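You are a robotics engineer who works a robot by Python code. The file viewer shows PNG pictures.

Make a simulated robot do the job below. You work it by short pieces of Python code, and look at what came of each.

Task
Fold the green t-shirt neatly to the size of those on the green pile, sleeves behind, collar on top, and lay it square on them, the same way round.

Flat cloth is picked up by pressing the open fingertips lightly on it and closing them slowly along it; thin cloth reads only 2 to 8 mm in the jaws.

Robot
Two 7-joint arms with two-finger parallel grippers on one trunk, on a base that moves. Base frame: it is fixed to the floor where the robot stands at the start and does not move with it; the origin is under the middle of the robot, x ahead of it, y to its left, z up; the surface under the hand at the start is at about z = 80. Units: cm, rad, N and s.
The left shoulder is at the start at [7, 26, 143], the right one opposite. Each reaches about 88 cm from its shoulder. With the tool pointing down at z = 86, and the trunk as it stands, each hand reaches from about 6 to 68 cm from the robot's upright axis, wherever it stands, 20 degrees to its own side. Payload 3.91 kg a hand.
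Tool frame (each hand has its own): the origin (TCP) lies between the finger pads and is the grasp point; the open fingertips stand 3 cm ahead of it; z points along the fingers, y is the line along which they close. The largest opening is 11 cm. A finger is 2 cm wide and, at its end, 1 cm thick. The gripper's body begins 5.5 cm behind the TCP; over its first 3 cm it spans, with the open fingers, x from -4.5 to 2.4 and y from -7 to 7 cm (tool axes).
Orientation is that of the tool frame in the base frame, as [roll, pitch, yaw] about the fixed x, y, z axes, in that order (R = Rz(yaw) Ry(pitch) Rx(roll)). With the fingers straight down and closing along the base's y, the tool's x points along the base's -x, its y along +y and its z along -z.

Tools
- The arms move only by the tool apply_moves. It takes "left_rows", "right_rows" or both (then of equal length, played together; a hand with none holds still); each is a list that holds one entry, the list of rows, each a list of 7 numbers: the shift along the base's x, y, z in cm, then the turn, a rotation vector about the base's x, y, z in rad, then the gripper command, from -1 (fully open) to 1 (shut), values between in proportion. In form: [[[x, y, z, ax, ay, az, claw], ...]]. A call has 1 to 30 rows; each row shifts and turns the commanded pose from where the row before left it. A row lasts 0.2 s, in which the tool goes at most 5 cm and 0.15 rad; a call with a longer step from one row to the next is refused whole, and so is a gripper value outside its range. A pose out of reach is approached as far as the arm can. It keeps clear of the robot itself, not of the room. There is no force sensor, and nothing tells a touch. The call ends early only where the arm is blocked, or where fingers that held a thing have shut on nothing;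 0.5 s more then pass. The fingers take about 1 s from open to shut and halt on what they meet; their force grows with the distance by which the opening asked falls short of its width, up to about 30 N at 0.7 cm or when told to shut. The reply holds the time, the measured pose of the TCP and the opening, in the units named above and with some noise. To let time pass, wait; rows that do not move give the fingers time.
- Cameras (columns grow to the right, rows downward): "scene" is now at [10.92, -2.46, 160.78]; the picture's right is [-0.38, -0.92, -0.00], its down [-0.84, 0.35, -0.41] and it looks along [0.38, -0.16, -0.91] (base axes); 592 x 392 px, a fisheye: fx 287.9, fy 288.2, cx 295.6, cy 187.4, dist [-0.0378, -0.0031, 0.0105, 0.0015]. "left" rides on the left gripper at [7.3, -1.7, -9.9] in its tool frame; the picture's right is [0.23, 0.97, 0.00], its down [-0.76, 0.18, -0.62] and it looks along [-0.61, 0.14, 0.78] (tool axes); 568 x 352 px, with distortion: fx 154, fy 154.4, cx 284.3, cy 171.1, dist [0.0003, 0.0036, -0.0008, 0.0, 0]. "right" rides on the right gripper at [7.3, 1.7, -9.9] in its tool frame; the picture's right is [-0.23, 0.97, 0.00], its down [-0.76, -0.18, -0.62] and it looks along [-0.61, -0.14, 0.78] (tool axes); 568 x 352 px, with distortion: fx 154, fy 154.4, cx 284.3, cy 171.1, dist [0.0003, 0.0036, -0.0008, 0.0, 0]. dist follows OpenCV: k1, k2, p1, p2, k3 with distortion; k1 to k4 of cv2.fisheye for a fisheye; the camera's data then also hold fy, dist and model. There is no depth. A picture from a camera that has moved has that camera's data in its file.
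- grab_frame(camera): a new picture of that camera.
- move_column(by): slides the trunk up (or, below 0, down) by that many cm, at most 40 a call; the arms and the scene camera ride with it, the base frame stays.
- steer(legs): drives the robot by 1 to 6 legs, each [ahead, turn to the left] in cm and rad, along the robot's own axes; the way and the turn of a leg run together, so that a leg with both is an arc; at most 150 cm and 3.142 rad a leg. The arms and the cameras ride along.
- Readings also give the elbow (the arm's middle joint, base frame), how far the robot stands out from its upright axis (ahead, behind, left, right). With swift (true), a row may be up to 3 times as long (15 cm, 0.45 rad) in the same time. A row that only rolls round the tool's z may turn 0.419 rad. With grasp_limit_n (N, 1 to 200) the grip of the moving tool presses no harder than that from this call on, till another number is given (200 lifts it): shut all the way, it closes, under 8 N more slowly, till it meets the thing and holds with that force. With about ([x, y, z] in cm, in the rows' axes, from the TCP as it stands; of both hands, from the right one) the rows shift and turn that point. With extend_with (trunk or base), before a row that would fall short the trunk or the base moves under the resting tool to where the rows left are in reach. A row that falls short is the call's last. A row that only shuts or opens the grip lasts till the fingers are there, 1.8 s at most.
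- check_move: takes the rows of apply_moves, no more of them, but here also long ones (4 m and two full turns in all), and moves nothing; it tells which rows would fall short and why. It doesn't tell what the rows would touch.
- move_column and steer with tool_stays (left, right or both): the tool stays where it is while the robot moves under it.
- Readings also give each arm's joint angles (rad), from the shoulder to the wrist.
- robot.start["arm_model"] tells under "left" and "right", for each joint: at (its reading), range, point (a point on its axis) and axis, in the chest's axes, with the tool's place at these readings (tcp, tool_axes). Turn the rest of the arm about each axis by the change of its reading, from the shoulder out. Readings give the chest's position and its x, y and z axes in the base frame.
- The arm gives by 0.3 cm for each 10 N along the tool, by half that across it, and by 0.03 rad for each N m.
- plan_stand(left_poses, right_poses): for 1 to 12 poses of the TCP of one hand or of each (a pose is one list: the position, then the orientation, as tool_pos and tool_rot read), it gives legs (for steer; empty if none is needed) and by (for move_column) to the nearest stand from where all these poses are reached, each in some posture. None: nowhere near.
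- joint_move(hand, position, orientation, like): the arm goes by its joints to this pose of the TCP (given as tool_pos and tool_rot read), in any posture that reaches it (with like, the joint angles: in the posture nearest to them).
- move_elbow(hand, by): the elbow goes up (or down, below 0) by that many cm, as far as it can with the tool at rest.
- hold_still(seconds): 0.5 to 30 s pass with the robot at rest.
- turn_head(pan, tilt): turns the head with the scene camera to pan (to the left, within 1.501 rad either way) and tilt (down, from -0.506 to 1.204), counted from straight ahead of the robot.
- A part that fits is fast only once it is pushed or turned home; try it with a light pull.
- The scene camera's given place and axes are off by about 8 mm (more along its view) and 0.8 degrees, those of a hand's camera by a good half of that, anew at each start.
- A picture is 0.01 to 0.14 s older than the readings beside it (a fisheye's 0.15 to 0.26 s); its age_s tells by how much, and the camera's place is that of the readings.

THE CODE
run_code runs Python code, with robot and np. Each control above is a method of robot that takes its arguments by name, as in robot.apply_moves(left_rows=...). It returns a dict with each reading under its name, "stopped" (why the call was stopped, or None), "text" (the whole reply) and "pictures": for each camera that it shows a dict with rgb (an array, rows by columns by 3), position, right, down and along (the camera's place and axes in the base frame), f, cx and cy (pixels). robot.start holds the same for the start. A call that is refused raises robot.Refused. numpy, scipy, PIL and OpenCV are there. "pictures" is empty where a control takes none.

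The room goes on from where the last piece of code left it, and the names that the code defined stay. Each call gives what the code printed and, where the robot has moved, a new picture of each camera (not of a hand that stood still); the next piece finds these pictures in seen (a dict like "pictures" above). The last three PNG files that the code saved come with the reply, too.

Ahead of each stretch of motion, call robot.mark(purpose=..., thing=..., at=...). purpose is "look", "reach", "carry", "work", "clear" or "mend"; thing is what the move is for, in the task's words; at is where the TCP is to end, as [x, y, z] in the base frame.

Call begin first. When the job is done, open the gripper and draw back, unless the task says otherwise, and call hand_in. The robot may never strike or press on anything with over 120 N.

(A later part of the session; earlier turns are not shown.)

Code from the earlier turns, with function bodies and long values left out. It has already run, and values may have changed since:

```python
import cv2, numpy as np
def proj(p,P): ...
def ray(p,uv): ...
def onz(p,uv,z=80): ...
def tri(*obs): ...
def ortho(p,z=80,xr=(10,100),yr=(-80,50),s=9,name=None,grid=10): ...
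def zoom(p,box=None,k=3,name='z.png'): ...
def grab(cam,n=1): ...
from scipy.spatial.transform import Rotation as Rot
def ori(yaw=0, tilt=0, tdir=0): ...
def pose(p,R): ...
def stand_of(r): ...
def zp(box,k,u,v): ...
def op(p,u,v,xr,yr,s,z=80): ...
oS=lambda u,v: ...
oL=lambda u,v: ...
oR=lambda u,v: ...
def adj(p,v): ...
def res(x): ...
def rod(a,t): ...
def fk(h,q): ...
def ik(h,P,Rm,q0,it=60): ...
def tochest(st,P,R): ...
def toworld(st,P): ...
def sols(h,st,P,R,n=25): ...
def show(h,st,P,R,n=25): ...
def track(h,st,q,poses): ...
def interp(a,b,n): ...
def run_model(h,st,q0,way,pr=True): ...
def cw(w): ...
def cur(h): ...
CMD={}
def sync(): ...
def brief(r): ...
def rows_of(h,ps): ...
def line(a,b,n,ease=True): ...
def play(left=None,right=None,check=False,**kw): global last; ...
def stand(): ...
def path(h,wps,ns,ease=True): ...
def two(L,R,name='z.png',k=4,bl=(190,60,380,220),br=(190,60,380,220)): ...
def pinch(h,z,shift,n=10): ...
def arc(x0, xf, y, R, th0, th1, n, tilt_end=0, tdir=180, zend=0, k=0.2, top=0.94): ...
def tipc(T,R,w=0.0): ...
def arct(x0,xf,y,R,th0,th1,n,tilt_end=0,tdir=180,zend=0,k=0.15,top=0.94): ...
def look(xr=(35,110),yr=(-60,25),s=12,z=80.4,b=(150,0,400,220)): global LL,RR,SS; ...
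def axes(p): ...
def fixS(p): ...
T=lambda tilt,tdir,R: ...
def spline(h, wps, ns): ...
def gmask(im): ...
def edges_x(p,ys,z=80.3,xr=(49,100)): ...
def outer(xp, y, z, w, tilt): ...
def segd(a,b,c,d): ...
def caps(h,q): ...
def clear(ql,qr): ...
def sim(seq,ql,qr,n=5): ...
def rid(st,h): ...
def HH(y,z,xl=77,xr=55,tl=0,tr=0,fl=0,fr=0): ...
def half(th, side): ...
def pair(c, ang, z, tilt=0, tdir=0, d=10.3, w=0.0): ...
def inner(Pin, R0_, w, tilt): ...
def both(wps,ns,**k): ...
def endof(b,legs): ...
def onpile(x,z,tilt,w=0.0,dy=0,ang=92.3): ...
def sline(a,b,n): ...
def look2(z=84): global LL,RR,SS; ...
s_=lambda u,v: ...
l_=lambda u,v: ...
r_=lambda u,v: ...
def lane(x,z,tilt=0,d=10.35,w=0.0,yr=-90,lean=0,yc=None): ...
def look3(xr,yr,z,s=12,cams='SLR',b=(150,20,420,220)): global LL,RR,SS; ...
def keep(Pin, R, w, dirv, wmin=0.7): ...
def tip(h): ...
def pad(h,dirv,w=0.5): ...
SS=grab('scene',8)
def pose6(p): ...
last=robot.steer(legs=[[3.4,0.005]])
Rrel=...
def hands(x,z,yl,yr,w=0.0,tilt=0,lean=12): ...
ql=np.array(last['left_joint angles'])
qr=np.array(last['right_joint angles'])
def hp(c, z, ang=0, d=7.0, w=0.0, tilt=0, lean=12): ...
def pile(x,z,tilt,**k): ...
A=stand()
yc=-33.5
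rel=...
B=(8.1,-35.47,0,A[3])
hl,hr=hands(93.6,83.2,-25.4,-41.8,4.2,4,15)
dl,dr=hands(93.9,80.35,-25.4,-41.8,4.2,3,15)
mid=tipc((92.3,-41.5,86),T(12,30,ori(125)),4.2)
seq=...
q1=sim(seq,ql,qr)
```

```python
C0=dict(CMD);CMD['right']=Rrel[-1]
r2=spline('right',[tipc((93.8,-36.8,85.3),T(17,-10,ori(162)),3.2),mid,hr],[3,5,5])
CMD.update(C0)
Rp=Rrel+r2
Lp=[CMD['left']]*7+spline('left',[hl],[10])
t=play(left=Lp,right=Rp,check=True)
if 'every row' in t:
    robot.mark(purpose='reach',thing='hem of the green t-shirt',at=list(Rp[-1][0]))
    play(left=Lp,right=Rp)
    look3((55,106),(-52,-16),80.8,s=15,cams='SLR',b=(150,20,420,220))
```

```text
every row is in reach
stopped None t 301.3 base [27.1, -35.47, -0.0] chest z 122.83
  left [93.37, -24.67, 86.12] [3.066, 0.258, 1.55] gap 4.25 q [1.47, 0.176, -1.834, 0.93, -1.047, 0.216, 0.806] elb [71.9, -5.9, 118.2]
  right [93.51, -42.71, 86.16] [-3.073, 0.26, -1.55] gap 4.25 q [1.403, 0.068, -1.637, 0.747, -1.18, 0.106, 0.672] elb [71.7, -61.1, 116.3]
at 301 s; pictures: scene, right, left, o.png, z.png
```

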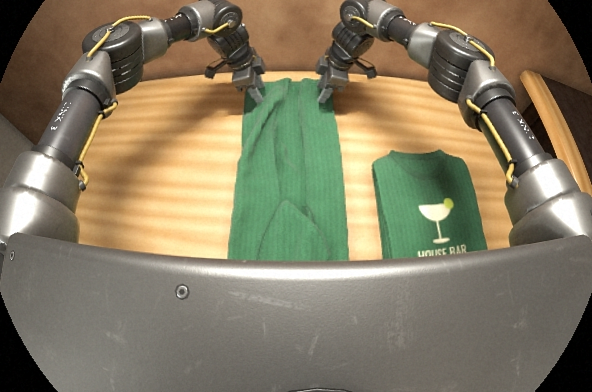

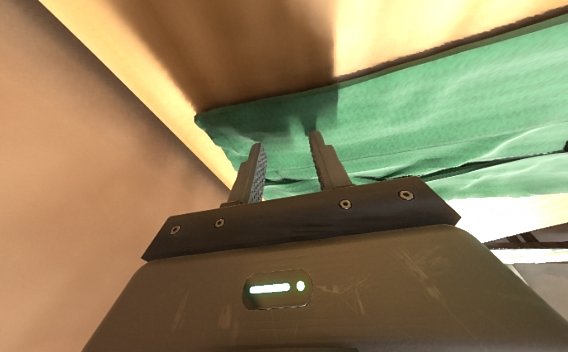

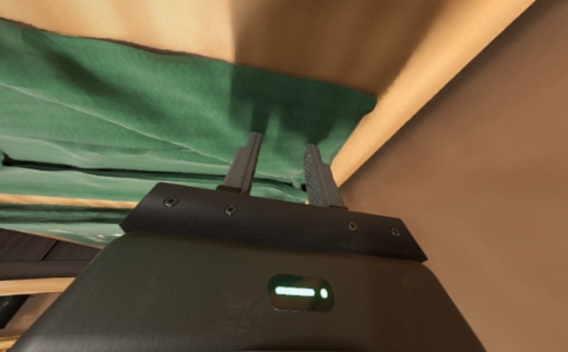

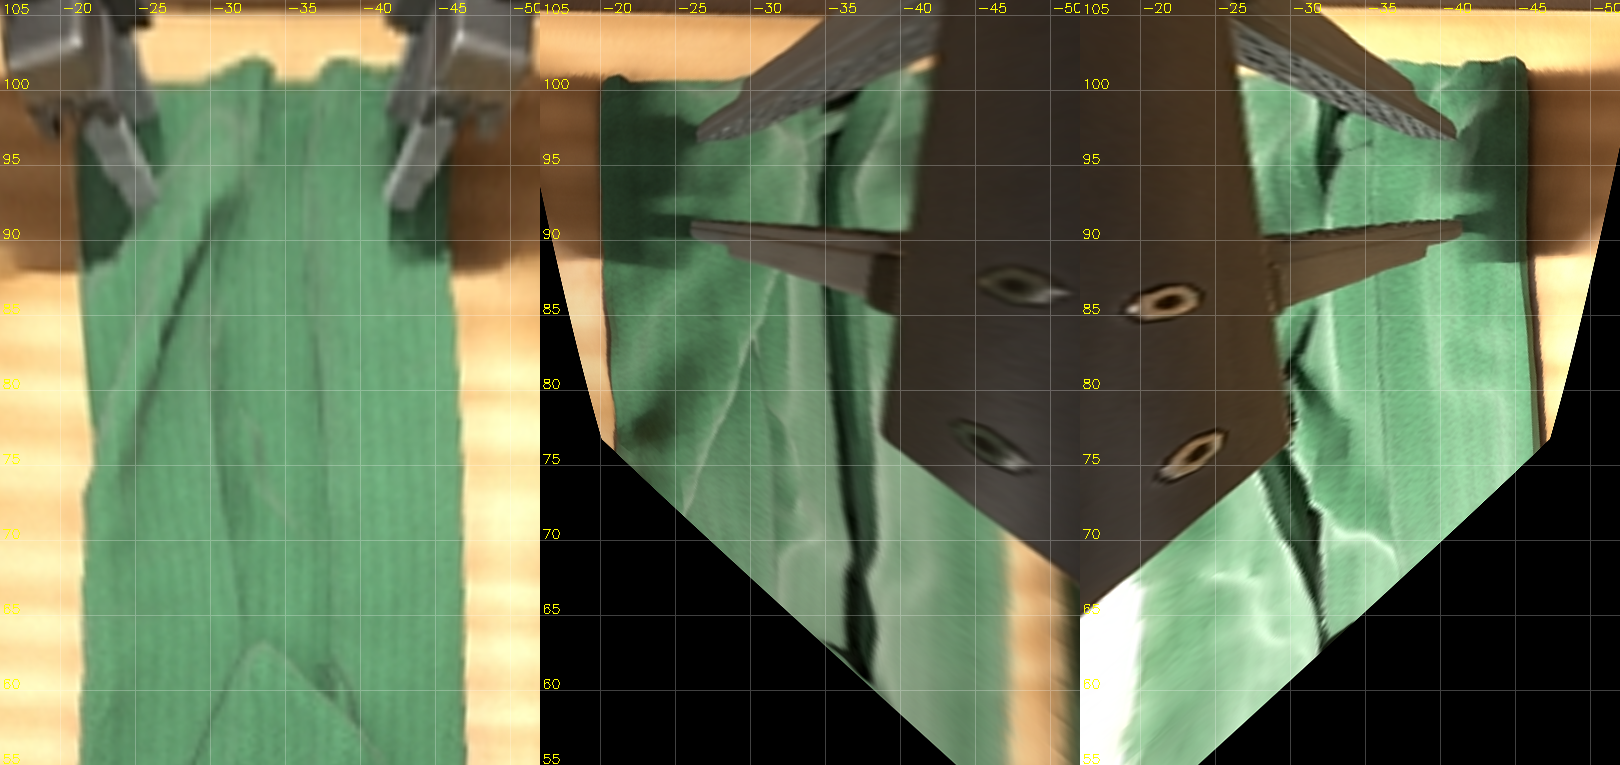

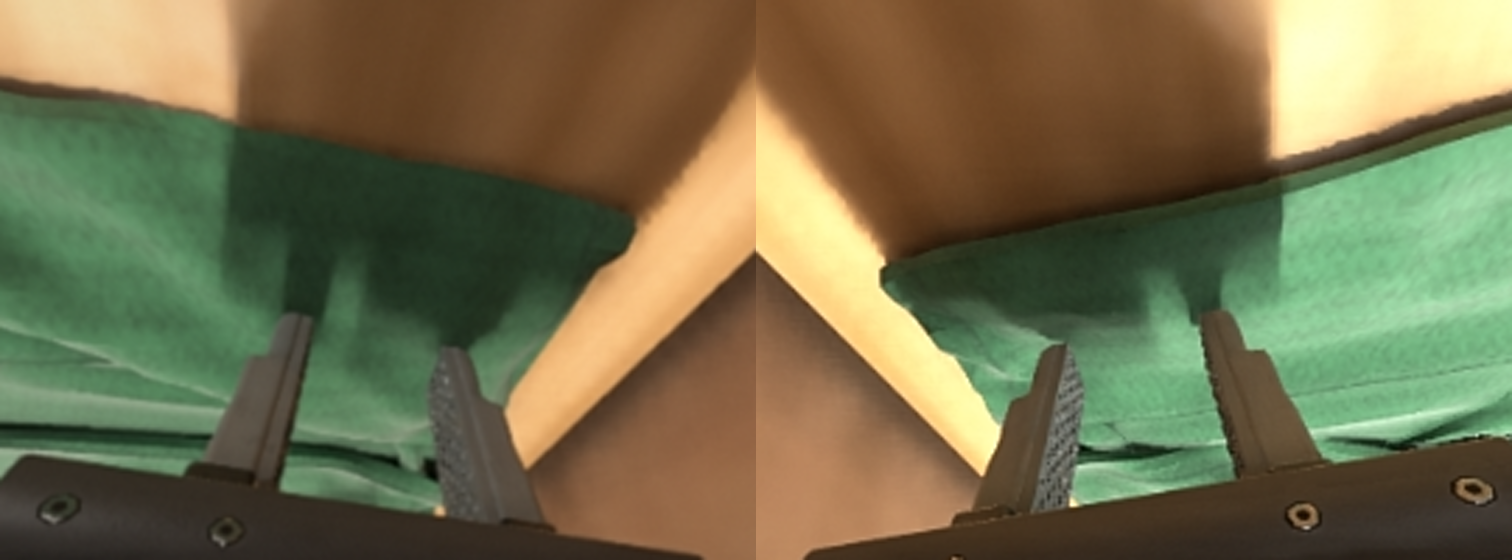

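```python
w0=4.2
dl,dr=hands(93.4,80.36,-25.1,-41.7,w0,1.5,15)
def closing(d,w0,n,wend=0.7):
    R=d[1];yv=R.as_matrix()[:,1];yv=yv*np.sign(-yv[0])
    pin=d[0]+3*R.as_matrix()[:,2]+yv*w0/2
    return [keep(pin,R,w,(-1,0,0),wend) for w in np.linspace(w0,0,n+1)[1:]]
Lp=sline(CMD['left'],dl,4)+closing(dl,w0,11);Rp=sline(CMD['right'],dr,4)+closing(dr,w0,11)
for P in(Lp,Rp):
    P+=[P[-1]]*2;e=P[-1];P+=line(e,(e[0]+[-1.2,0,3.2],e[1],0.0),3)
t=play(left=Lp,right=Rp,check=True)
if 'every row' in t:
    robot.mark(purpose='work',thing='hem of the green t-shirt',at=list(Rp[-1][0]))
    play(left=Lp,right=Rp)
    look3((55,106),(-52,-16),80.8,s=15,cams='S',b=(150,20,420,220))
```

```text
every row is in reach
stopped None t 307.1 base [27.1, -35.47, -0.0] chest z 122.82
  left [90.38, -24.39, 86.47] [3.117, 0.26, 1.562] gap 0.25 q [1.464, 0.243, -1.778, 1.082, -1.101, 0.169, 0.871] elb [71.6, -3.5, 118.2]
  right [90.49, -42.63, 86.55] [-3.114, 0.264, -1.559] gap 0.32 q [1.382, 0.141, -1.564, 0.942, -1.241, 0.031, 0.771] elb [71.5, -63.9, 115.8]
at 307 s; pictures: scene, right, left, o.png, z.png
```

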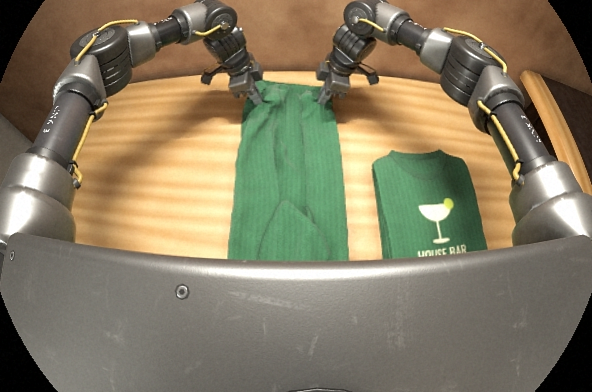

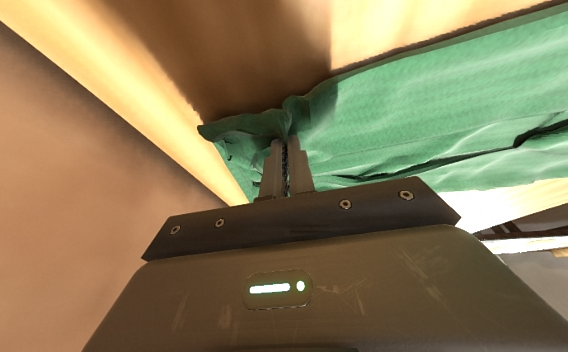

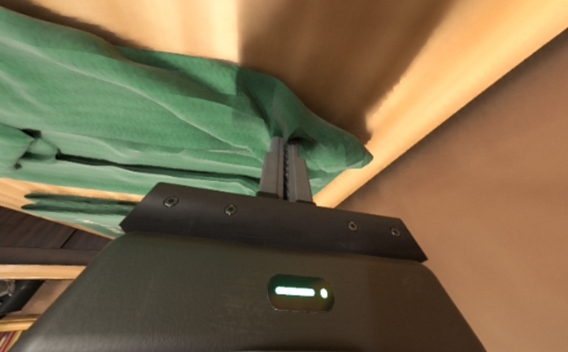

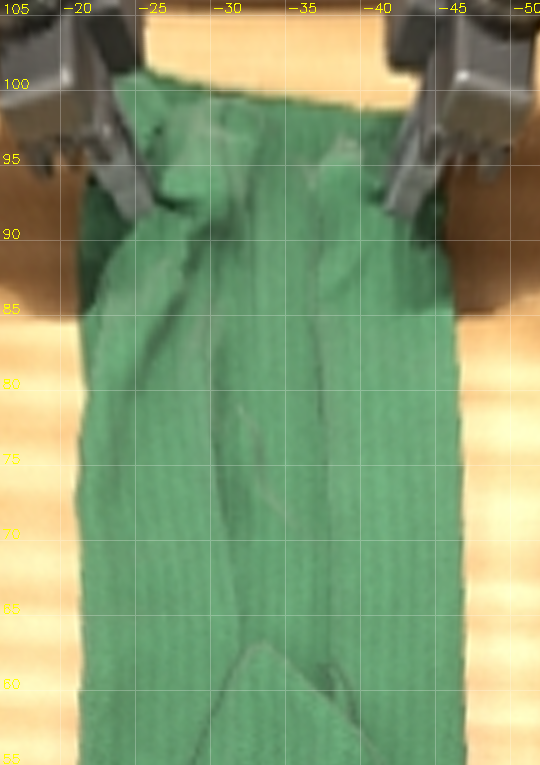

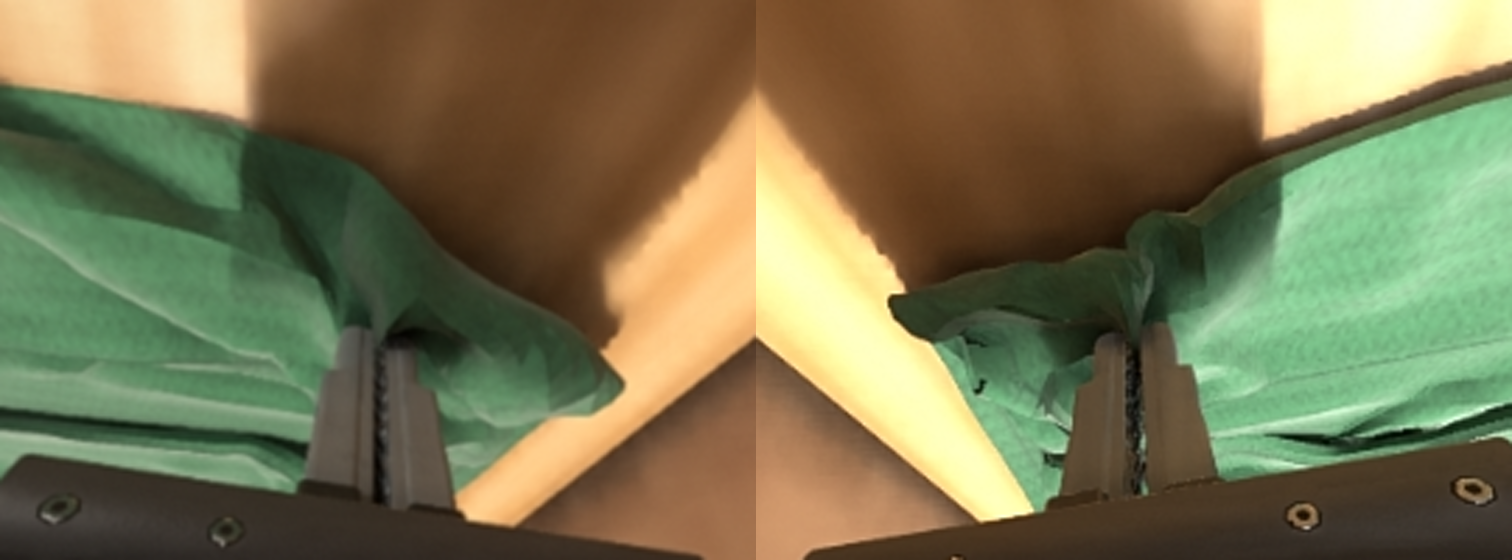

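```python
def opening(d,w0,ws,wend=0.7,dz=0):
    R=d[1];yv=R.as_matrix()[:,1];yv=yv*np.sign(-yv[0])
    pin=d[0]+3*R.as_matrix()[:,2]+yv*w0/2+[0,0,dz]
    return [keep(pin,R,w,(-1,0,0),wend) for w in ws]
out={}
for h,d in(('left',dl),('right',dr)):
    o=opening(d,4.2,[0.0,1.0,1.8,2.6,3.4,4.2,4.6])
    P=sline(CMD[h],o[0],3)+o[1:]
    e=P[-1];a=(e[0]+[0,0,-0.2],e[1],e[2]);b=(a[0]+[-8,0,0],e[1],e[2])
    P+=[e,a]+sline(a,b,8)
    c=(b[0]+[0.3,0,3.0],e[1],4.8)
    P+=line(b,c,3)
    out[h]=P
t=play(left=out['left'],right=out['right'],check=True)
if 'every row' in t:
    robot.mark(purpose='mend',thing='hem of the green t-shirt',at=list(out['right'][-1][0]))
    play(left=out['left'],right=out['right'])
    look3((55,106),(-52,-16),80.8,s=15,cams='SLR',b=(150,20,420,220))
```

```text
every row is in reach
stopped None t 312.5 base [27.1, -35.47, -0.0] chest z 122.84
  left [85.77, -24.33, 86.2] [3.115, 0.258, 1.562] gap 4.86 q [1.445, 0.34, -1.744, 1.358, -1.103, 0.045, 1.012] elb [70.7, 0.2, 117.7]
  right [85.95, -42.65, 86.17] [-3.117, 0.263, -1.56] gap 4.64 q [1.34, 0.243, -1.525, 1.243, -1.255, -0.075, 0.944] elb [70.8, -67.7, 114.4]
at 313 s; pictures: scene, right, left, o.png, z.png
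```

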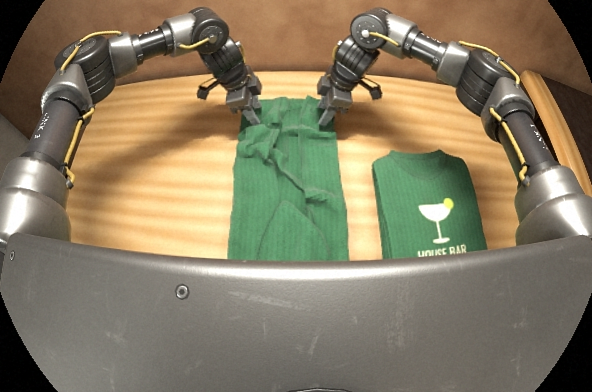

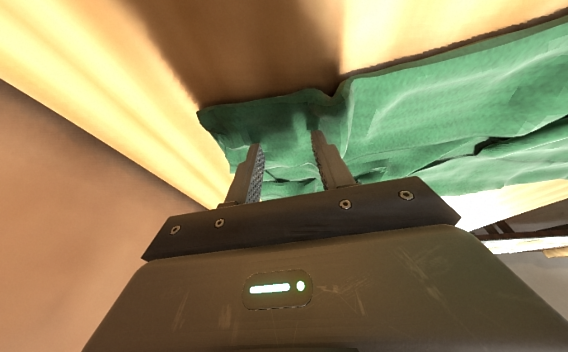

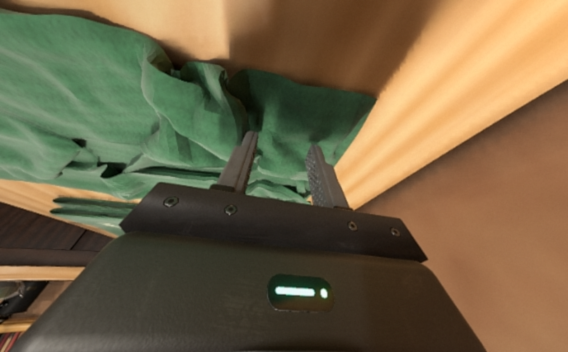

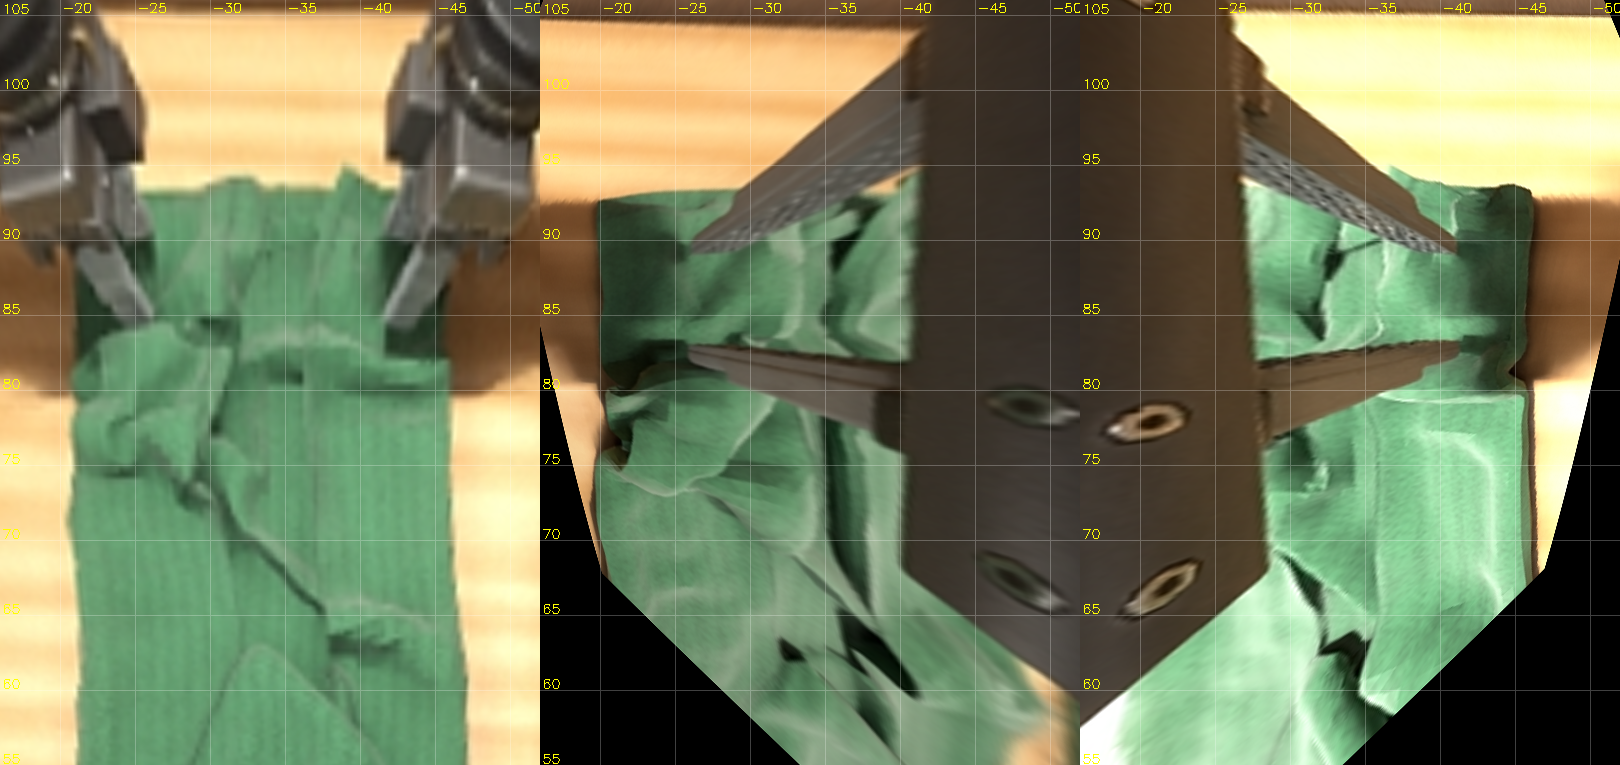

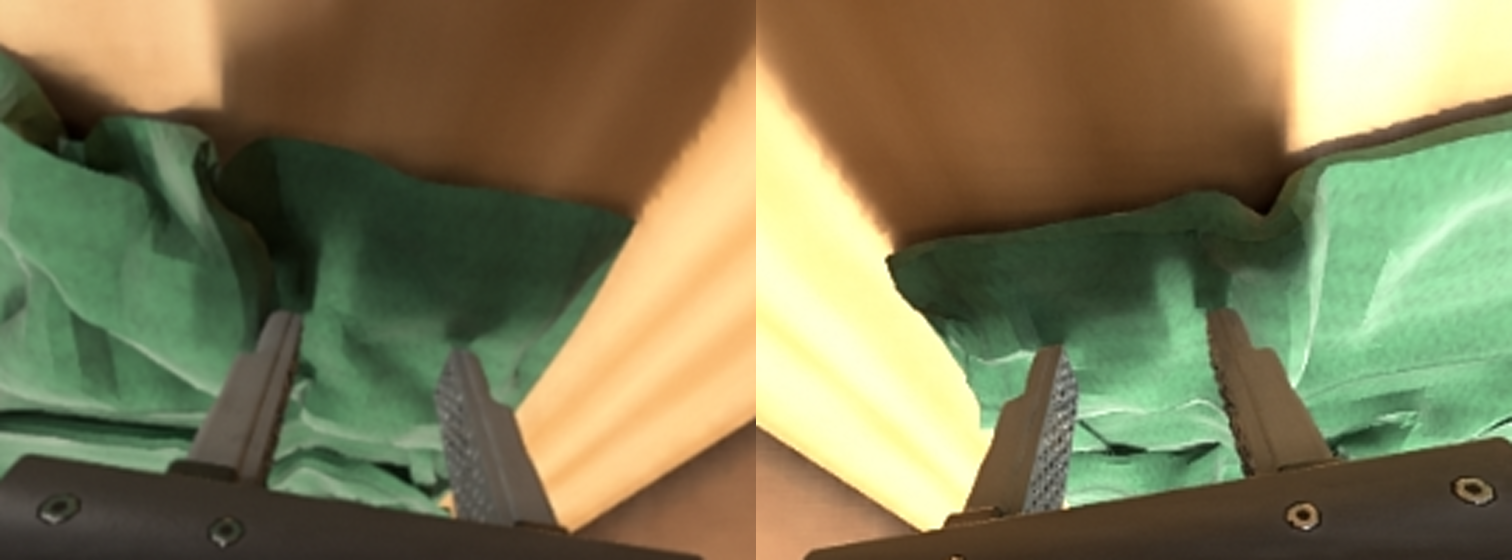

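```python
ql=np.array(last['left_joint angles']);qr=np.array(last['right_joint angles']);A=stand()
yc=-33.4;D_=8.4
w0=5.2
hl,hr=hp((91.8,yc),82.8,d=D_,w=w0,tilt=-1,lean=15);dl,dr=hp((91.8,yc),80.17,d=D_,w=w0,tilt=-3,lean=15)
for bx,tr in[(1,-20.2),(1,-14),(-2,-20.2)]:
    A2=A[:3]+(tr,);B=(bx,A[1],0,tr);print('---')
    seq=[(A,CMD['left'],CMD['right']),(A,hl,hr),(A,dl,dr),(A,)+hp((89.5,yc),80.3,d=D_,tilt=-3,lean=15),(A,)+hp((90,yc),99,d=D_,tilt=5),(A2,)+hp((83,yc),104.5,d=D_,tilt=8),
     (B,)+hp((83-(27.1-bx),yc),104.5,d=D_,tilt=8),(B,)+hp((49,yc),94,d=D_,tilt=18),(B,)+hp((41,yc),83,d=D_,tilt=32),(B,)+hp((37,yc),85,d=D_,tilt=32),(B,)+hp((42,yc),93,d=D_,tilt=15)]
    sim(seq,ql,qr)
```

```text
---
[ 27 -35   0 -20] [ 86 -24  86] err 0.0 0.0 clr [13.  27.7] L [ 1.4  0.3 -1.7  1.3 -1.1  0.1  1. ] R [ 1.3  0.2 -1.5  1.2 -1.3 -0.1  0.9] ez 118 114
[ 27 -35   0 -20] [ 92 -24  86] err 0.0 0.0 clr [13.  26.3] L [ 1.5  0.1 -1.8  0.9 -1.1  0.3  0.8] R [ 1.4  0.  -1.6  0.7 -1.2  0.2  0.7] ez 118 116
[ 27 -35   0 -20] [ 92 -24  83] err 0.0 0.0 clr [13.2 25.1] L [ 1.4  0.1 -1.9  0.7 -1.1  0.4  0.7] R [ 1.4 -0.1 -1.8  0.4 -1.2  0.4  0.6] ez 116 115
[ 27 -35   0 -20] [ 90 -24  83] err 0.0 0.0 clr [13.1 25.4] L [ 1.4  0.2 -1.8  0.9 -1.1  0.3  0.8] R [ 1.3  0.1 -1.6  0.7 -1.2  0.1  0.7] ez 116 114
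[ 27 -35   0 -20] [ 90 -24 102] err 0.0 0.0 clr [12.  26.9] L [ 1.7  0.3 -1.7  1.3 -1.3  0.2  1. ] R [ 1.6  0.2 -1.5  1.2 -1.4  0.1  1. ] ez 128 126
[ 27 -35   0 -20] [ 83 -24 107] err 0.0 0.0 clr [12.  28.2] L [ 1.8  0.4 -1.6  1.7 -1.4  0.1  1.3] R [ 1.8  0.3 -1.5  1.6 -1.4  0.1  1.4] ez 131 130
[  1 -35   0 -20] [ 56 -24 107] err 0.0 0.0 clr [12.  28.2] L [ 1.8  0.4 -1.6  1.7 -1.4  0.1  1.3] R [ 1.8  0.3 -1.5  1.6 -1.4  0.1  1.4] ez 131 130
[  1 -35   0 -20] [ 48 -24  97] err 0.0 0.0 clr [12.  22.4] L [ 1.6  0.4 -1.6  2.2 -1.3 -0.4  1.7] R [ 1.6  0.3 -1.6  2.1 -1.4 -0.4  1.7] ez 124 123
[  1 -35   0 -20] [ 39 -24  85] err 0.0 0.0 clr [6.7 9.6] L [ 1.5  0.1 -2.2  2.4 -1.4 -1.1  2.4] R [ 1.5 -0.1 -2.2  2.3 -1.4 -1.   2.5] ez 118 119
[  1 -35   0 -20] [ 35 -24  87] err 1.5 0.8 clr [3.2 4.8] L [ 1.6 -0.3 -2.5  2.5 -1.4 -1.1  3. ] R [ 1.7 -0.4 -2.4  2.4 -1.4 -1.   2.9] ez 122 123
[  1 -35   0 -20] [ 41 -24  96] err 0.9 0.0 clr [6.1 7.1] L [ 2.1  0.2 -2.4  2.4 -0.6 -0.4  1.9] R [ 1.8  0.2 -2.   2.3 -1.1 -0.4  2. ] ez 139 131
---
[ 27 -35   0 -20] [ 86 -24  86] err 0.0 0.0 clr [13.  27.7] L [ 1.4  0.3 -1.7  1.3 -1.1  0.1  1. ] R [ 1.3  0.2 -1.5  1.2 -1.3 -0.1  0.9] ez 118 114
[ 27 -35   0 -20] [ 92 -24  86] err 0.0 0.0 clr [13.  26.3] L [ 1.5  0.1 -1.8  0.9 -1.1  0.3  0.8] R [ 1.4  0.  -1.6  0.7 -1.2  0.2  0.7] ez 118 116
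[ 27 -35   0 -20] [ 92 -24  83] err 0.0 0.0 clr [13.2 25.1] L [ 1.4  0.1 -1.9  0.7 -1.1  0.4  0.7] R [ 1.4 -0.1 -1.8  0.4 -1.2  0.4  0.6] ez 116 115
[ 27 -35   0 -20] [ 90 -24  83] err 0.0 0.0 clr [13.1 25.4] L [ 1.4  0.2 -1.8  0.9 -1.1  0.3  0.8] R [ 1.3  0.1 -1.6  0.7 -1.2  0.1  0.7] ez 116 114
[ 27 -35   0 -20] [ 90 -24 102] err 0.0 0.0 clr [12.  26.9] L [ 1.7  0.3 -1.7  1.3 -1.3  0.2  1. ] R [ 1.6  0.2 -1.5  1.2 -1.4  0.1  1. ] ez 128 126
[ 27 -35   0 -14] [ 83 -24 107] err 0.0 0.0 clr [12.  28.3] L [ 1.7  0.4 -1.6  1.7 -1.3  0.   1.3] R [ 1.6  0.3 -1.5  1.6 -1.4 -0.   1.3] ez 133 131
[  1 -35   0 -14] [ 56 -24 107] err 0.0 0.0 clr [12.1 29. ] L [ 1.7  0.4 -1.6  1.7 -1.3  0.   1.3] R [ 1.6  0.3 -1.5  1.6 -1.4 -0.   1.3] ez 133 131
[  1 -35   0 -14] [ 48 -24  97] err 0.0 0.0 clr [12.  22.4] L [ 1.5  0.4 -1.7  2.1 -1.2 -0.5  1.6] R [ 1.4  0.3 -1.6  2.  -1.4 -0.5  1.6] ez 125 123
[  1 -35   0 -14] [ 39 -24  85] err 0.0 0.0 clr [12.  10.6] L [ 1.1  0.4 -2.   2.2 -1.2 -1.2  1.6] R [ 1.1  0.2 -1.9  2.1 -1.4 -1.2  1.9] ez 113 112
[  1 -35   0 -14] [ 35 -24  87] err 0.7 0.1 clr [3.4 4.9] L [ 1.4 -0.2 -2.5  2.3 -1.4 -1.2  2.7] R [ 1.5 -0.4 -2.5  2.3 -1.4 -1.1  2.8] ez 122 123
[  1 -35   0 -14] [ 41 -24  96] err 0.0 0.0 clr [6.  7.8] L [ 1.6  0.3 -2.   2.3 -1.1 -0.5  1.8] R [ 1.7  0.2 -2.1  2.2 -1.  -0.5  1.9] ez 130 133
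---
[ 27 -35   0 -20] [ 86 -24  86] err 0.0 0.0 clr [13.  27.7] L [ 1.4  0.3 -1.7  1.3 -1.1  0.1  1. ] R [ 1.3  0.2 -1.5  1.2 -1.3 -0.1  0.9] ez 118 114
[ 27 -35   0 -20] [ 92 -24  86] err 0.0 0.0 clr [13.  26.3] L [ 1.5  0.1 -1.8  0.9 -1.1  0.3  0.8] R [ 1.4  0.  -1.6  0.7 -1.2  0.2  0.7] ez 118 116
[ 27 -35   0 -20] [ 92 -24  83] err 0.0 0.0 clr [13.2 25.1] L [ 1.4  0.1 -1.9  0.7 -1.1  0.4  0.7] R [ 1.4 -0.1 -1.8  0.4 -1.2  0.4  0.6] ez 116 115
[ 27 -35   0 -20] [ 90 -24  83] err 0.0 0.0 clr [13.1 25.4] L [ 1.4  0.2 -1.8  0.9 -1.1  0.3  0.8] R [ 1.3  0.1 -1.6  0.7 -1.2  0.1  0.7] ez 116 114
[ 27 -35   0 -20] [ 90 -24 102] err 0.0 0.0 clr [12.  26.9] L [ 1.7  0.3 -1.7  1.3 -1.3  0.2  1. ] R [ 1.6  0.2 -1.5  1.2 -1.4  0.1  1. ] ez 128 126
[ 27 -35   0 -20] [ 83 -24 107] err 0.0 0.0 clr [12.  28.2] L [ 1.8  0.4 -1.6  1.7 -1.4  0.1  1.3] R [ 1.8  0.3 -1.5  1.6 -1.4  0.1  1.4] ez 131 130
[ -2 -35   0 -20] [ 53 -24 107] err 0.0 0.0 clr [12.  28.2] L [ 1.8  0.4 -1.6  1.7 -1.4  0.1  1.3] R [ 1.8  0.3 -1.5  1.6 -1.4  0.1  1.4] ez 131 130
[ -2 -35   0 -20] [ 48 -24  97] err 0.0 0.0 clr [12.  25.4] L [ 1.6  0.5 -1.6  2.1 -1.3 -0.3  1.5] R [ 1.6  0.3 -1.6  2.  -1.3 -0.3  1.6] ez 124 123
[ -2 -35   0 -20] [ 39 -24  85] err 0.0 0.0 clr [11.4 12.6] L [ 1.3  0.3 -1.9  2.3 -1.4 -1.   1.9] R [ 1.4  0.2 -2.   2.2 -1.4 -1.   2.1] ez 113 115
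[ -2 -35   0 -20] [ 35 -24  87] err 0.0 0.0 clr [5.1 8.3] L [ 1.6 -0.1 -2.4  2.5 -1.4 -1.1  2.7] R [ 1.6 -0.2 -2.3  2.4 -1.4 -1.   2.7] ez 122 122
[ -2 -35   0 -20] [ 41 -24  96] err 0.0 0.0 clr [ 8.7 10.7] L [ 1.8  0.4 -1.9  2.3 -1.1 -0.3  1.8] R [ 1.8  0.3 -1.9  2.2 -1.1 -0.3  1.9] ez 129 129
at 313 s; pictures: none, as the robot has not moved
```

```python
w0=5.2
hl,hr=hp((91.4,yc),82.6,d=D_,w=w0,tilt=0,lean=15);dl,dr=hp((91.75,yc),80.17,d=D_,w=w0,tilt=-2.5,lean=15)
Lp=spline('left',[hl,dl],[4,4])+closing(dl,w0,12,0.5);Rp=spline('right',[hr,dr],[4,4])+closing(dr,w0,12,0.5)
for P in(Lp,Rp):
    P+=[P[-1]]*2;e=P[-1];P+=line(e,(e[0]+[0.3,0,4.5],T(3,0,e[1]),0.0),3)
t=play(left=Lp,right=Rp,check=True)
if 'every row' in t:
    robot.mark(purpose='work',thing='hem of the green t-shirt',at=list(Rp[-1][0]))
    play(left=Lp,right=Rp)
    look3((55,106),(-52,-16),80.8,s=15,cams='S',b=(150,20,420,220))
```

```text
every row is in reach
stopped None t 323.2 base [27.09, -35.47, -0.0] chest z 122.83
  left [89.81, -24.28, 87.76] [3.138, 0.26, 1.571] gap 0.47 q [1.492, 0.253, -1.785, 1.117, -1.122, 0.195, 0.902] elb [71.59, -3.1, 119.3]
  right [89.92, -42.69, 87.75] [-3.135, 0.264, -1.567] gap 0.65 q [1.421, 0.154, -1.611, 0.993, -1.237, 0.082, 0.831] elb [71.7, -64.4, 117.1]
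at 324 s; pictures: scene, right, left, o.png, z.png
```

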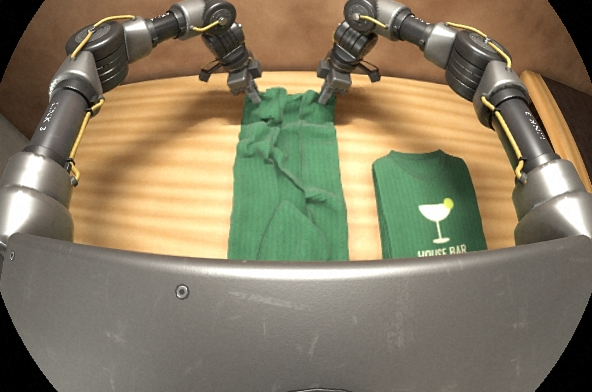

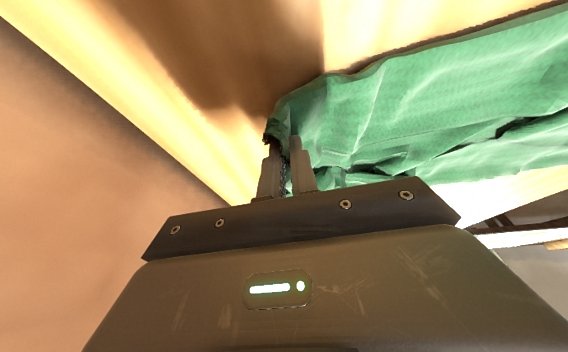

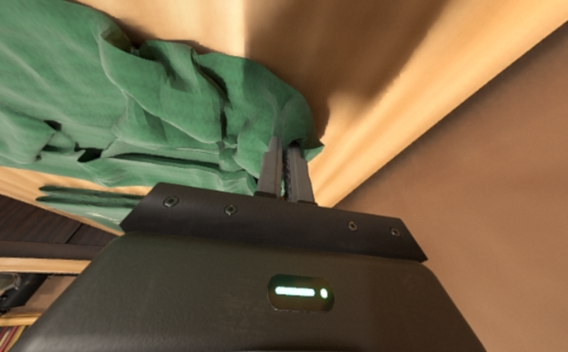

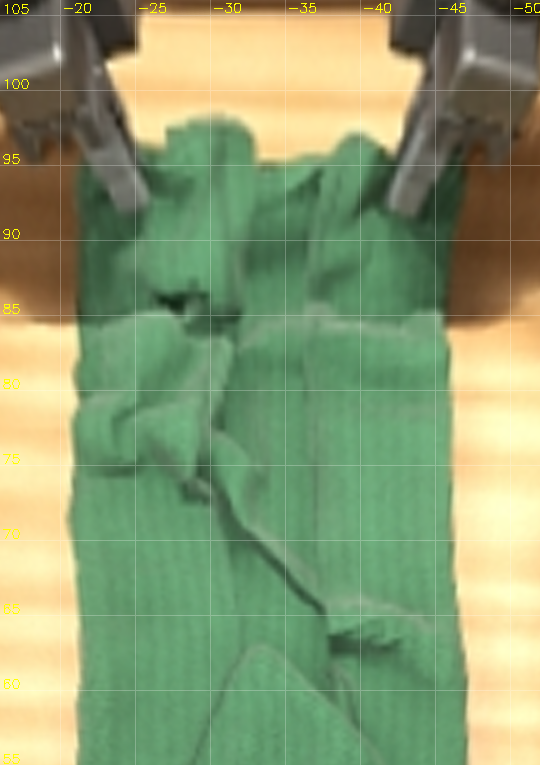

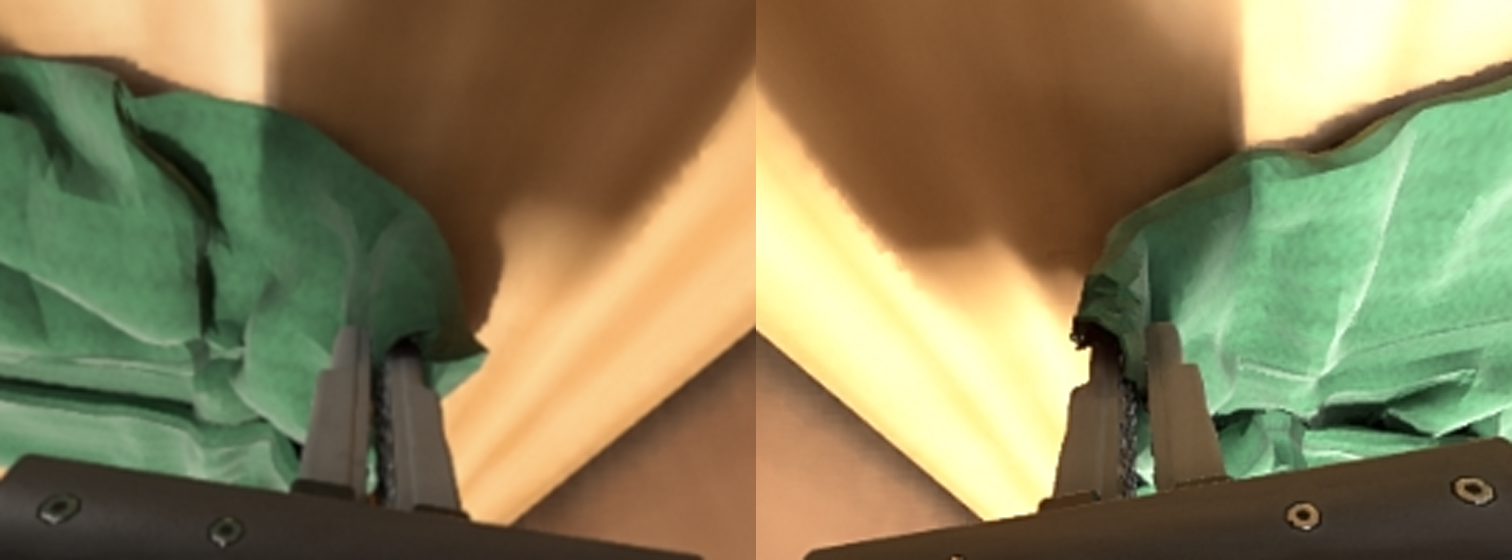

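```python
wps=[hp((90.5,yc),92,d=D_,tilt=3,lean=14),hp((89.5,yc),100,d=D_,tilt=6,lean=13),hp((83.5,yc),105,d=D_,tilt=8,lean=12)]
Lp,Rp=both(wps,[4,4,4])
t=play(left=Lp,right=Rp,check=True)
if 'every row' in t:
    robot.mark(purpose='work',thing='hem of the green t-shirt',at=list(Rp[-1][0]))
    play(left=Lp,right=Rp)
    look3((45,106),(-54,-14),80.8,s=14,cams='S',b=(0,0,568,260));zoom(SS,(190,20,400,270),4,'z2.png')
```

```text
every row is in reach
stopped None t 327.3 base [27.1, -35.47, -0.0] chest z 122.88
  left [83.02, -24.44, 107.98] [3.002, 0.208, 1.545] gap 0.47 q [1.934, 0.394, -1.773, 1.731, -1.215, 0.232, 1.377] elb [68.4, 2.1, 135.1]
  right [83.08, -42.49, 107.98] [-3.005, 0.206, -1.541] gap 0.65 q [1.932, 0.288, -1.773, 1.67, -1.203, 0.239, 1.419] elb [69.3, -69.4, 135.4]
at 328 s; pictures: scene, right, left, o.png, z2.png
```

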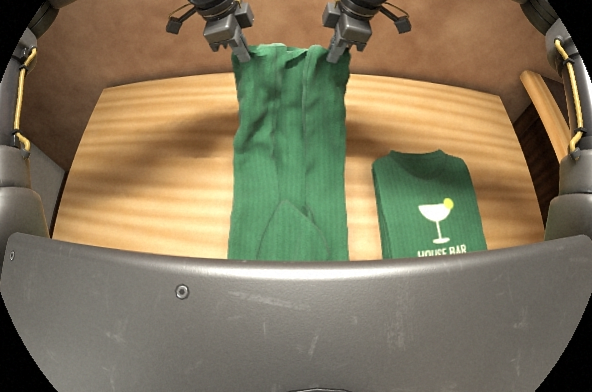

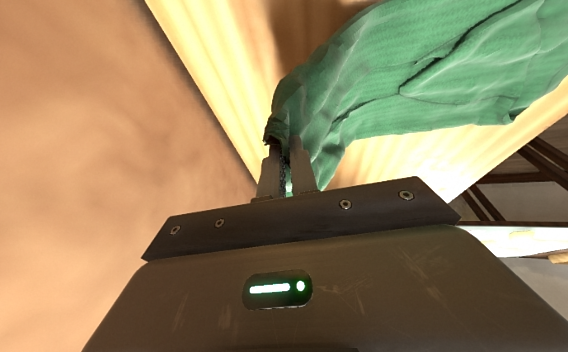

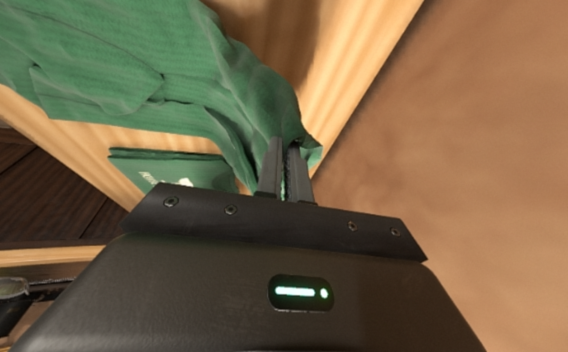

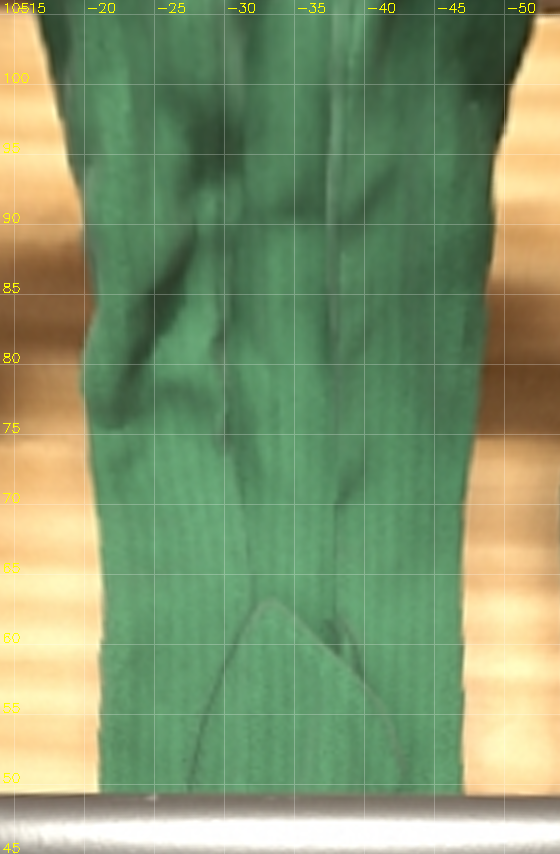

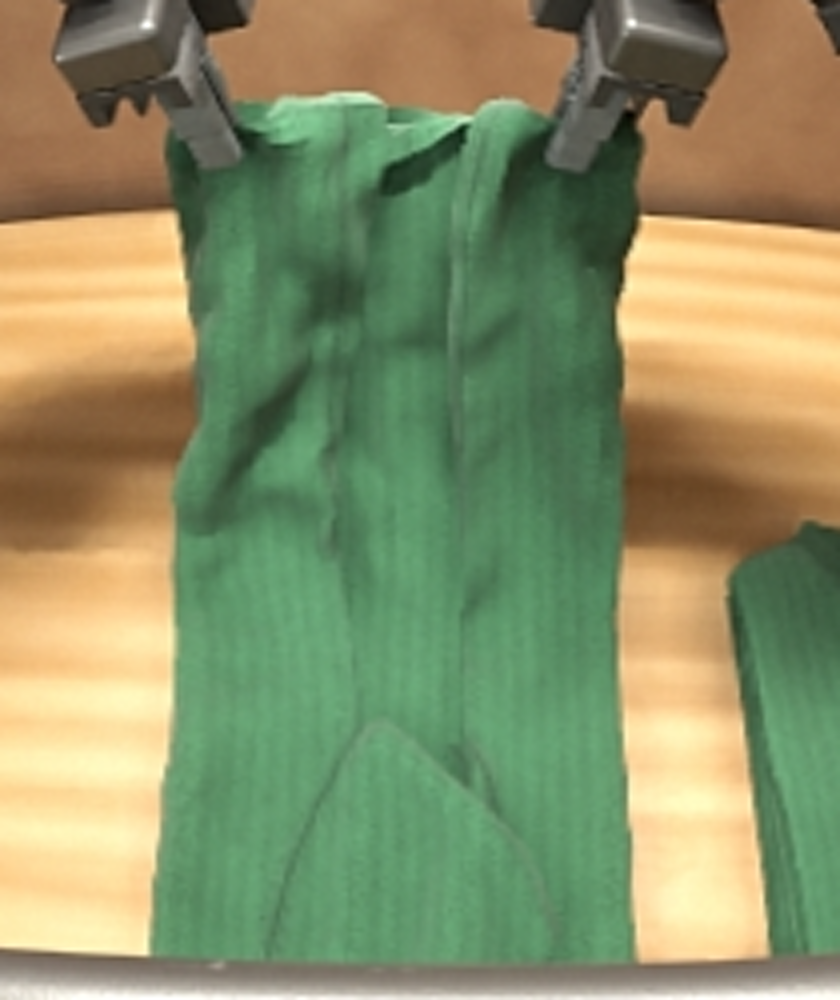

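```python
robot.mark(purpose='work',thing='hem of the green t-shirt',at=[55,-42.5,108])
last=robot.steer(legs=[[-28,0]]);sync();brief(last)
if last['stopped']:print(last['text'])
look3((26,80),(-54,-14),80.8,s=14,cams='SLR',b=(0,0,568,260));zoom(SS,(190,20,400,270),4,'z2.png')
```

```text
stopped None t 329.6 base [-0.72, -35.28, -0.004] chest z 122.88
  left [55.24, -24.29, 107.88] [3.004, 0.208, 1.548] gap 0.47 q [1.932, 0.394, -1.773, 1.731, -1.215, 0.232, 1.377] elb [40.3, 2.3, 135.1]
  right [55.34, -42.38, 107.94] [-3.004, 0.206, -1.538] gap 0.65 q [1.932, 0.288, -1.773, 1.672, -1.203, 0.236, 1.421] elb [41.4, -69.4, 135.4]
at 330 s; pictures: scene, right, left, o.png, z2.png
```

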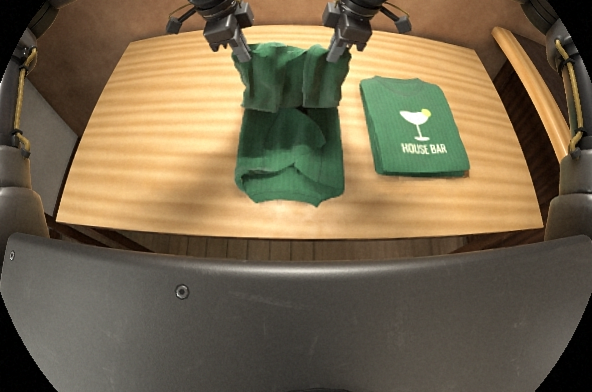

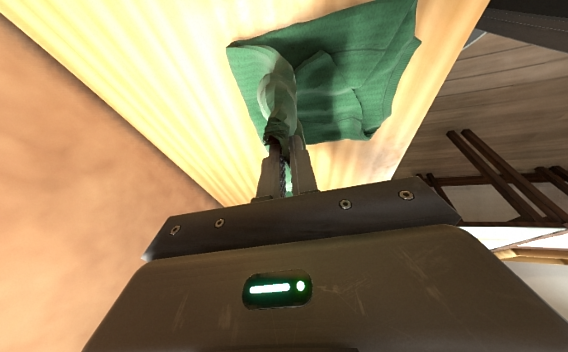

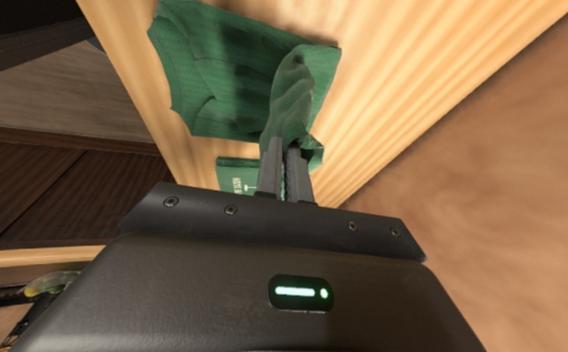

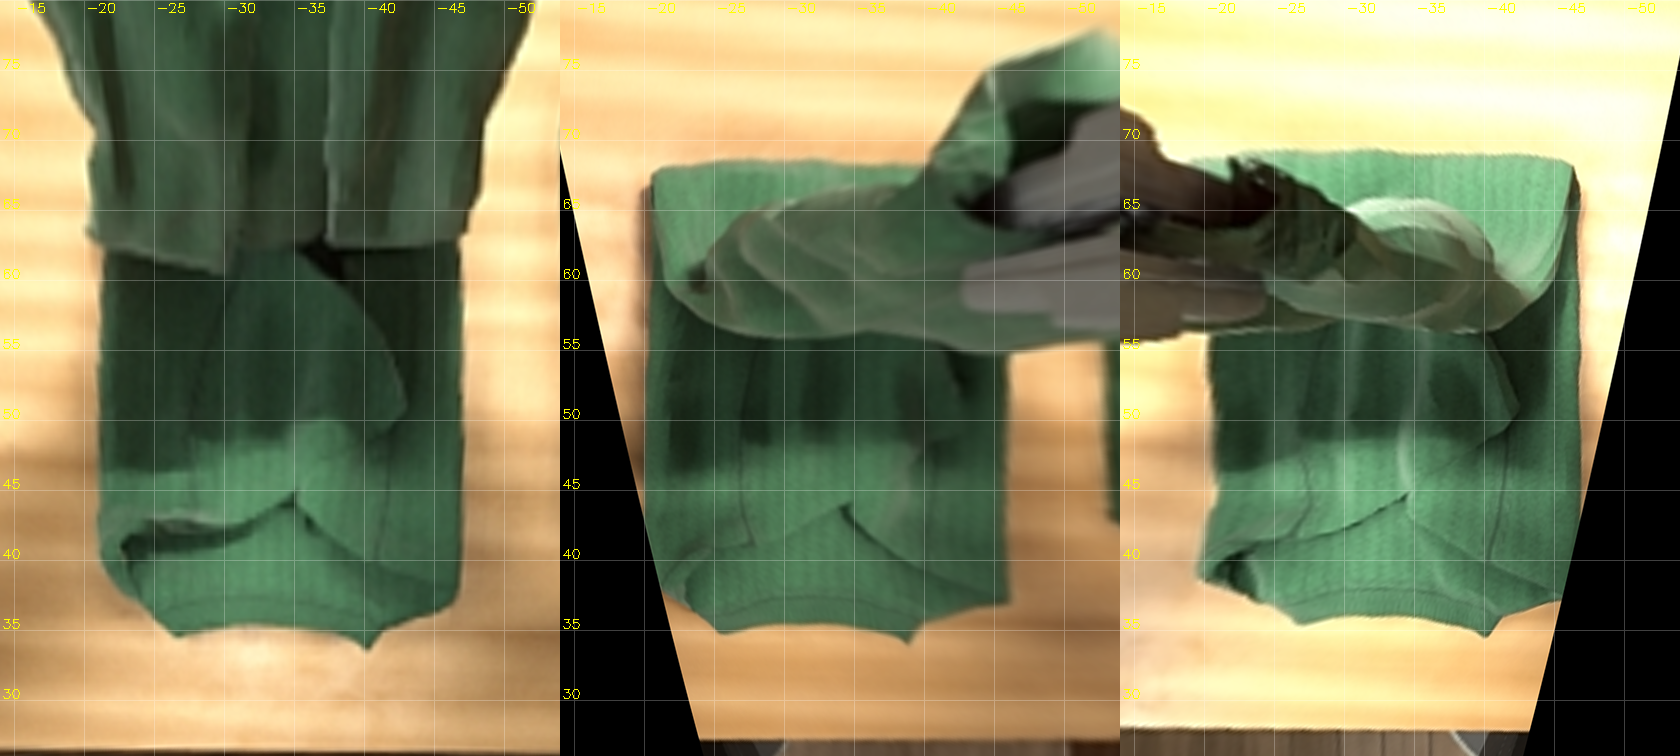

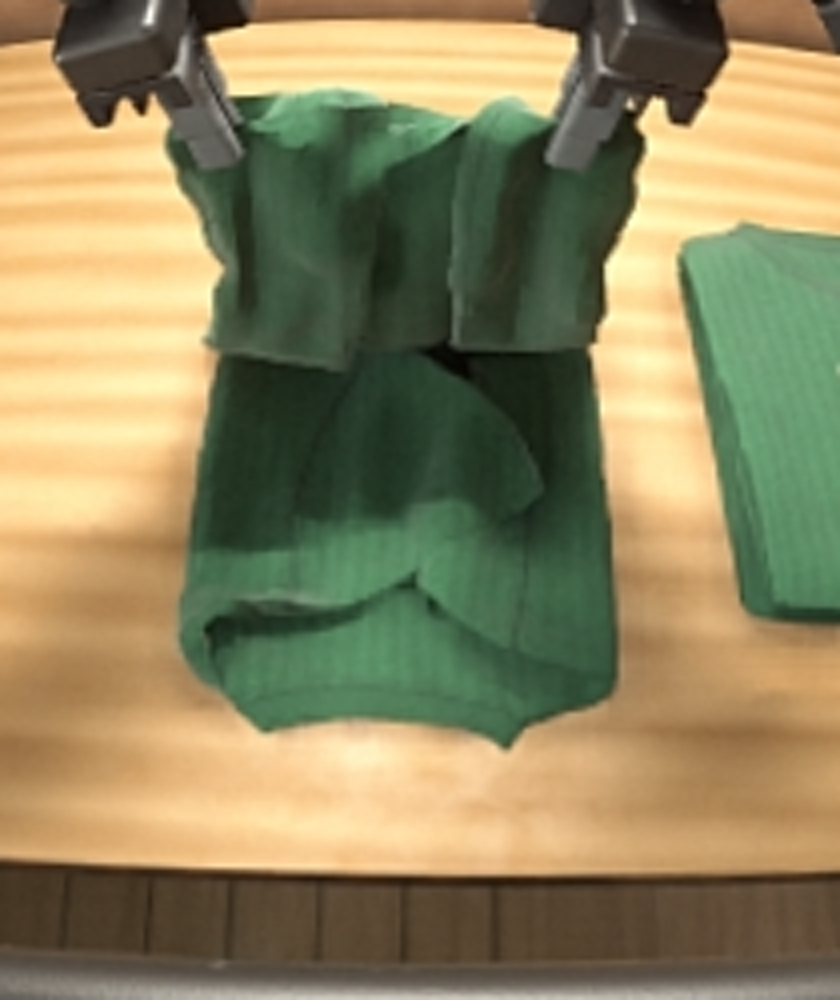

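```python
yc=-33.5
wps=[hp((50.5,yc),98,d=D_,tilt=14,lean=12),hp((45,yc),90,d=D_,tilt=22,lean=12),hp((41.5,yc),84.8,d=D_,tilt=28,lean=12)]
Lp,Rp=both(wps,[4,4,4])
t=play(left=Lp,right=Rp,check=True)
if 'every row' in t:
    robot.mark(purpose='work',thing='hem of the green t-shirt',at=list(Rp[-1][0]))
    play(left=Lp,right=Rp)
    look3((26,80),(-54,-14),81.5,s=14,cams='SLR',b=(0,0,568,260));zoom(SS,(190,60,400,270),4,'z2.png')
```

```text
every row is in reach
stopped None t 333.7 base [-0.74, -35.28, -0.004] chest z 122.86
  left [39.98, -24.38, 87.42] [2.641, 0.187, 1.471] gap 0.47 q [1.515, 0.264, -2.063, 2.347, -1.255, -0.92, 1.99] elb [43.4, -2.2, 119.3]
  right [39.94, -42.55, 87.4] [-2.641, 0.185, -1.468] gap 0.61 q [1.571, 0.091, -2.119, 2.286, -1.234, -0.876, 2.121] elb [44.4, -62.3, 121.2]
at 334 s; pictures: scene, right, left, o.png, z2.png
```

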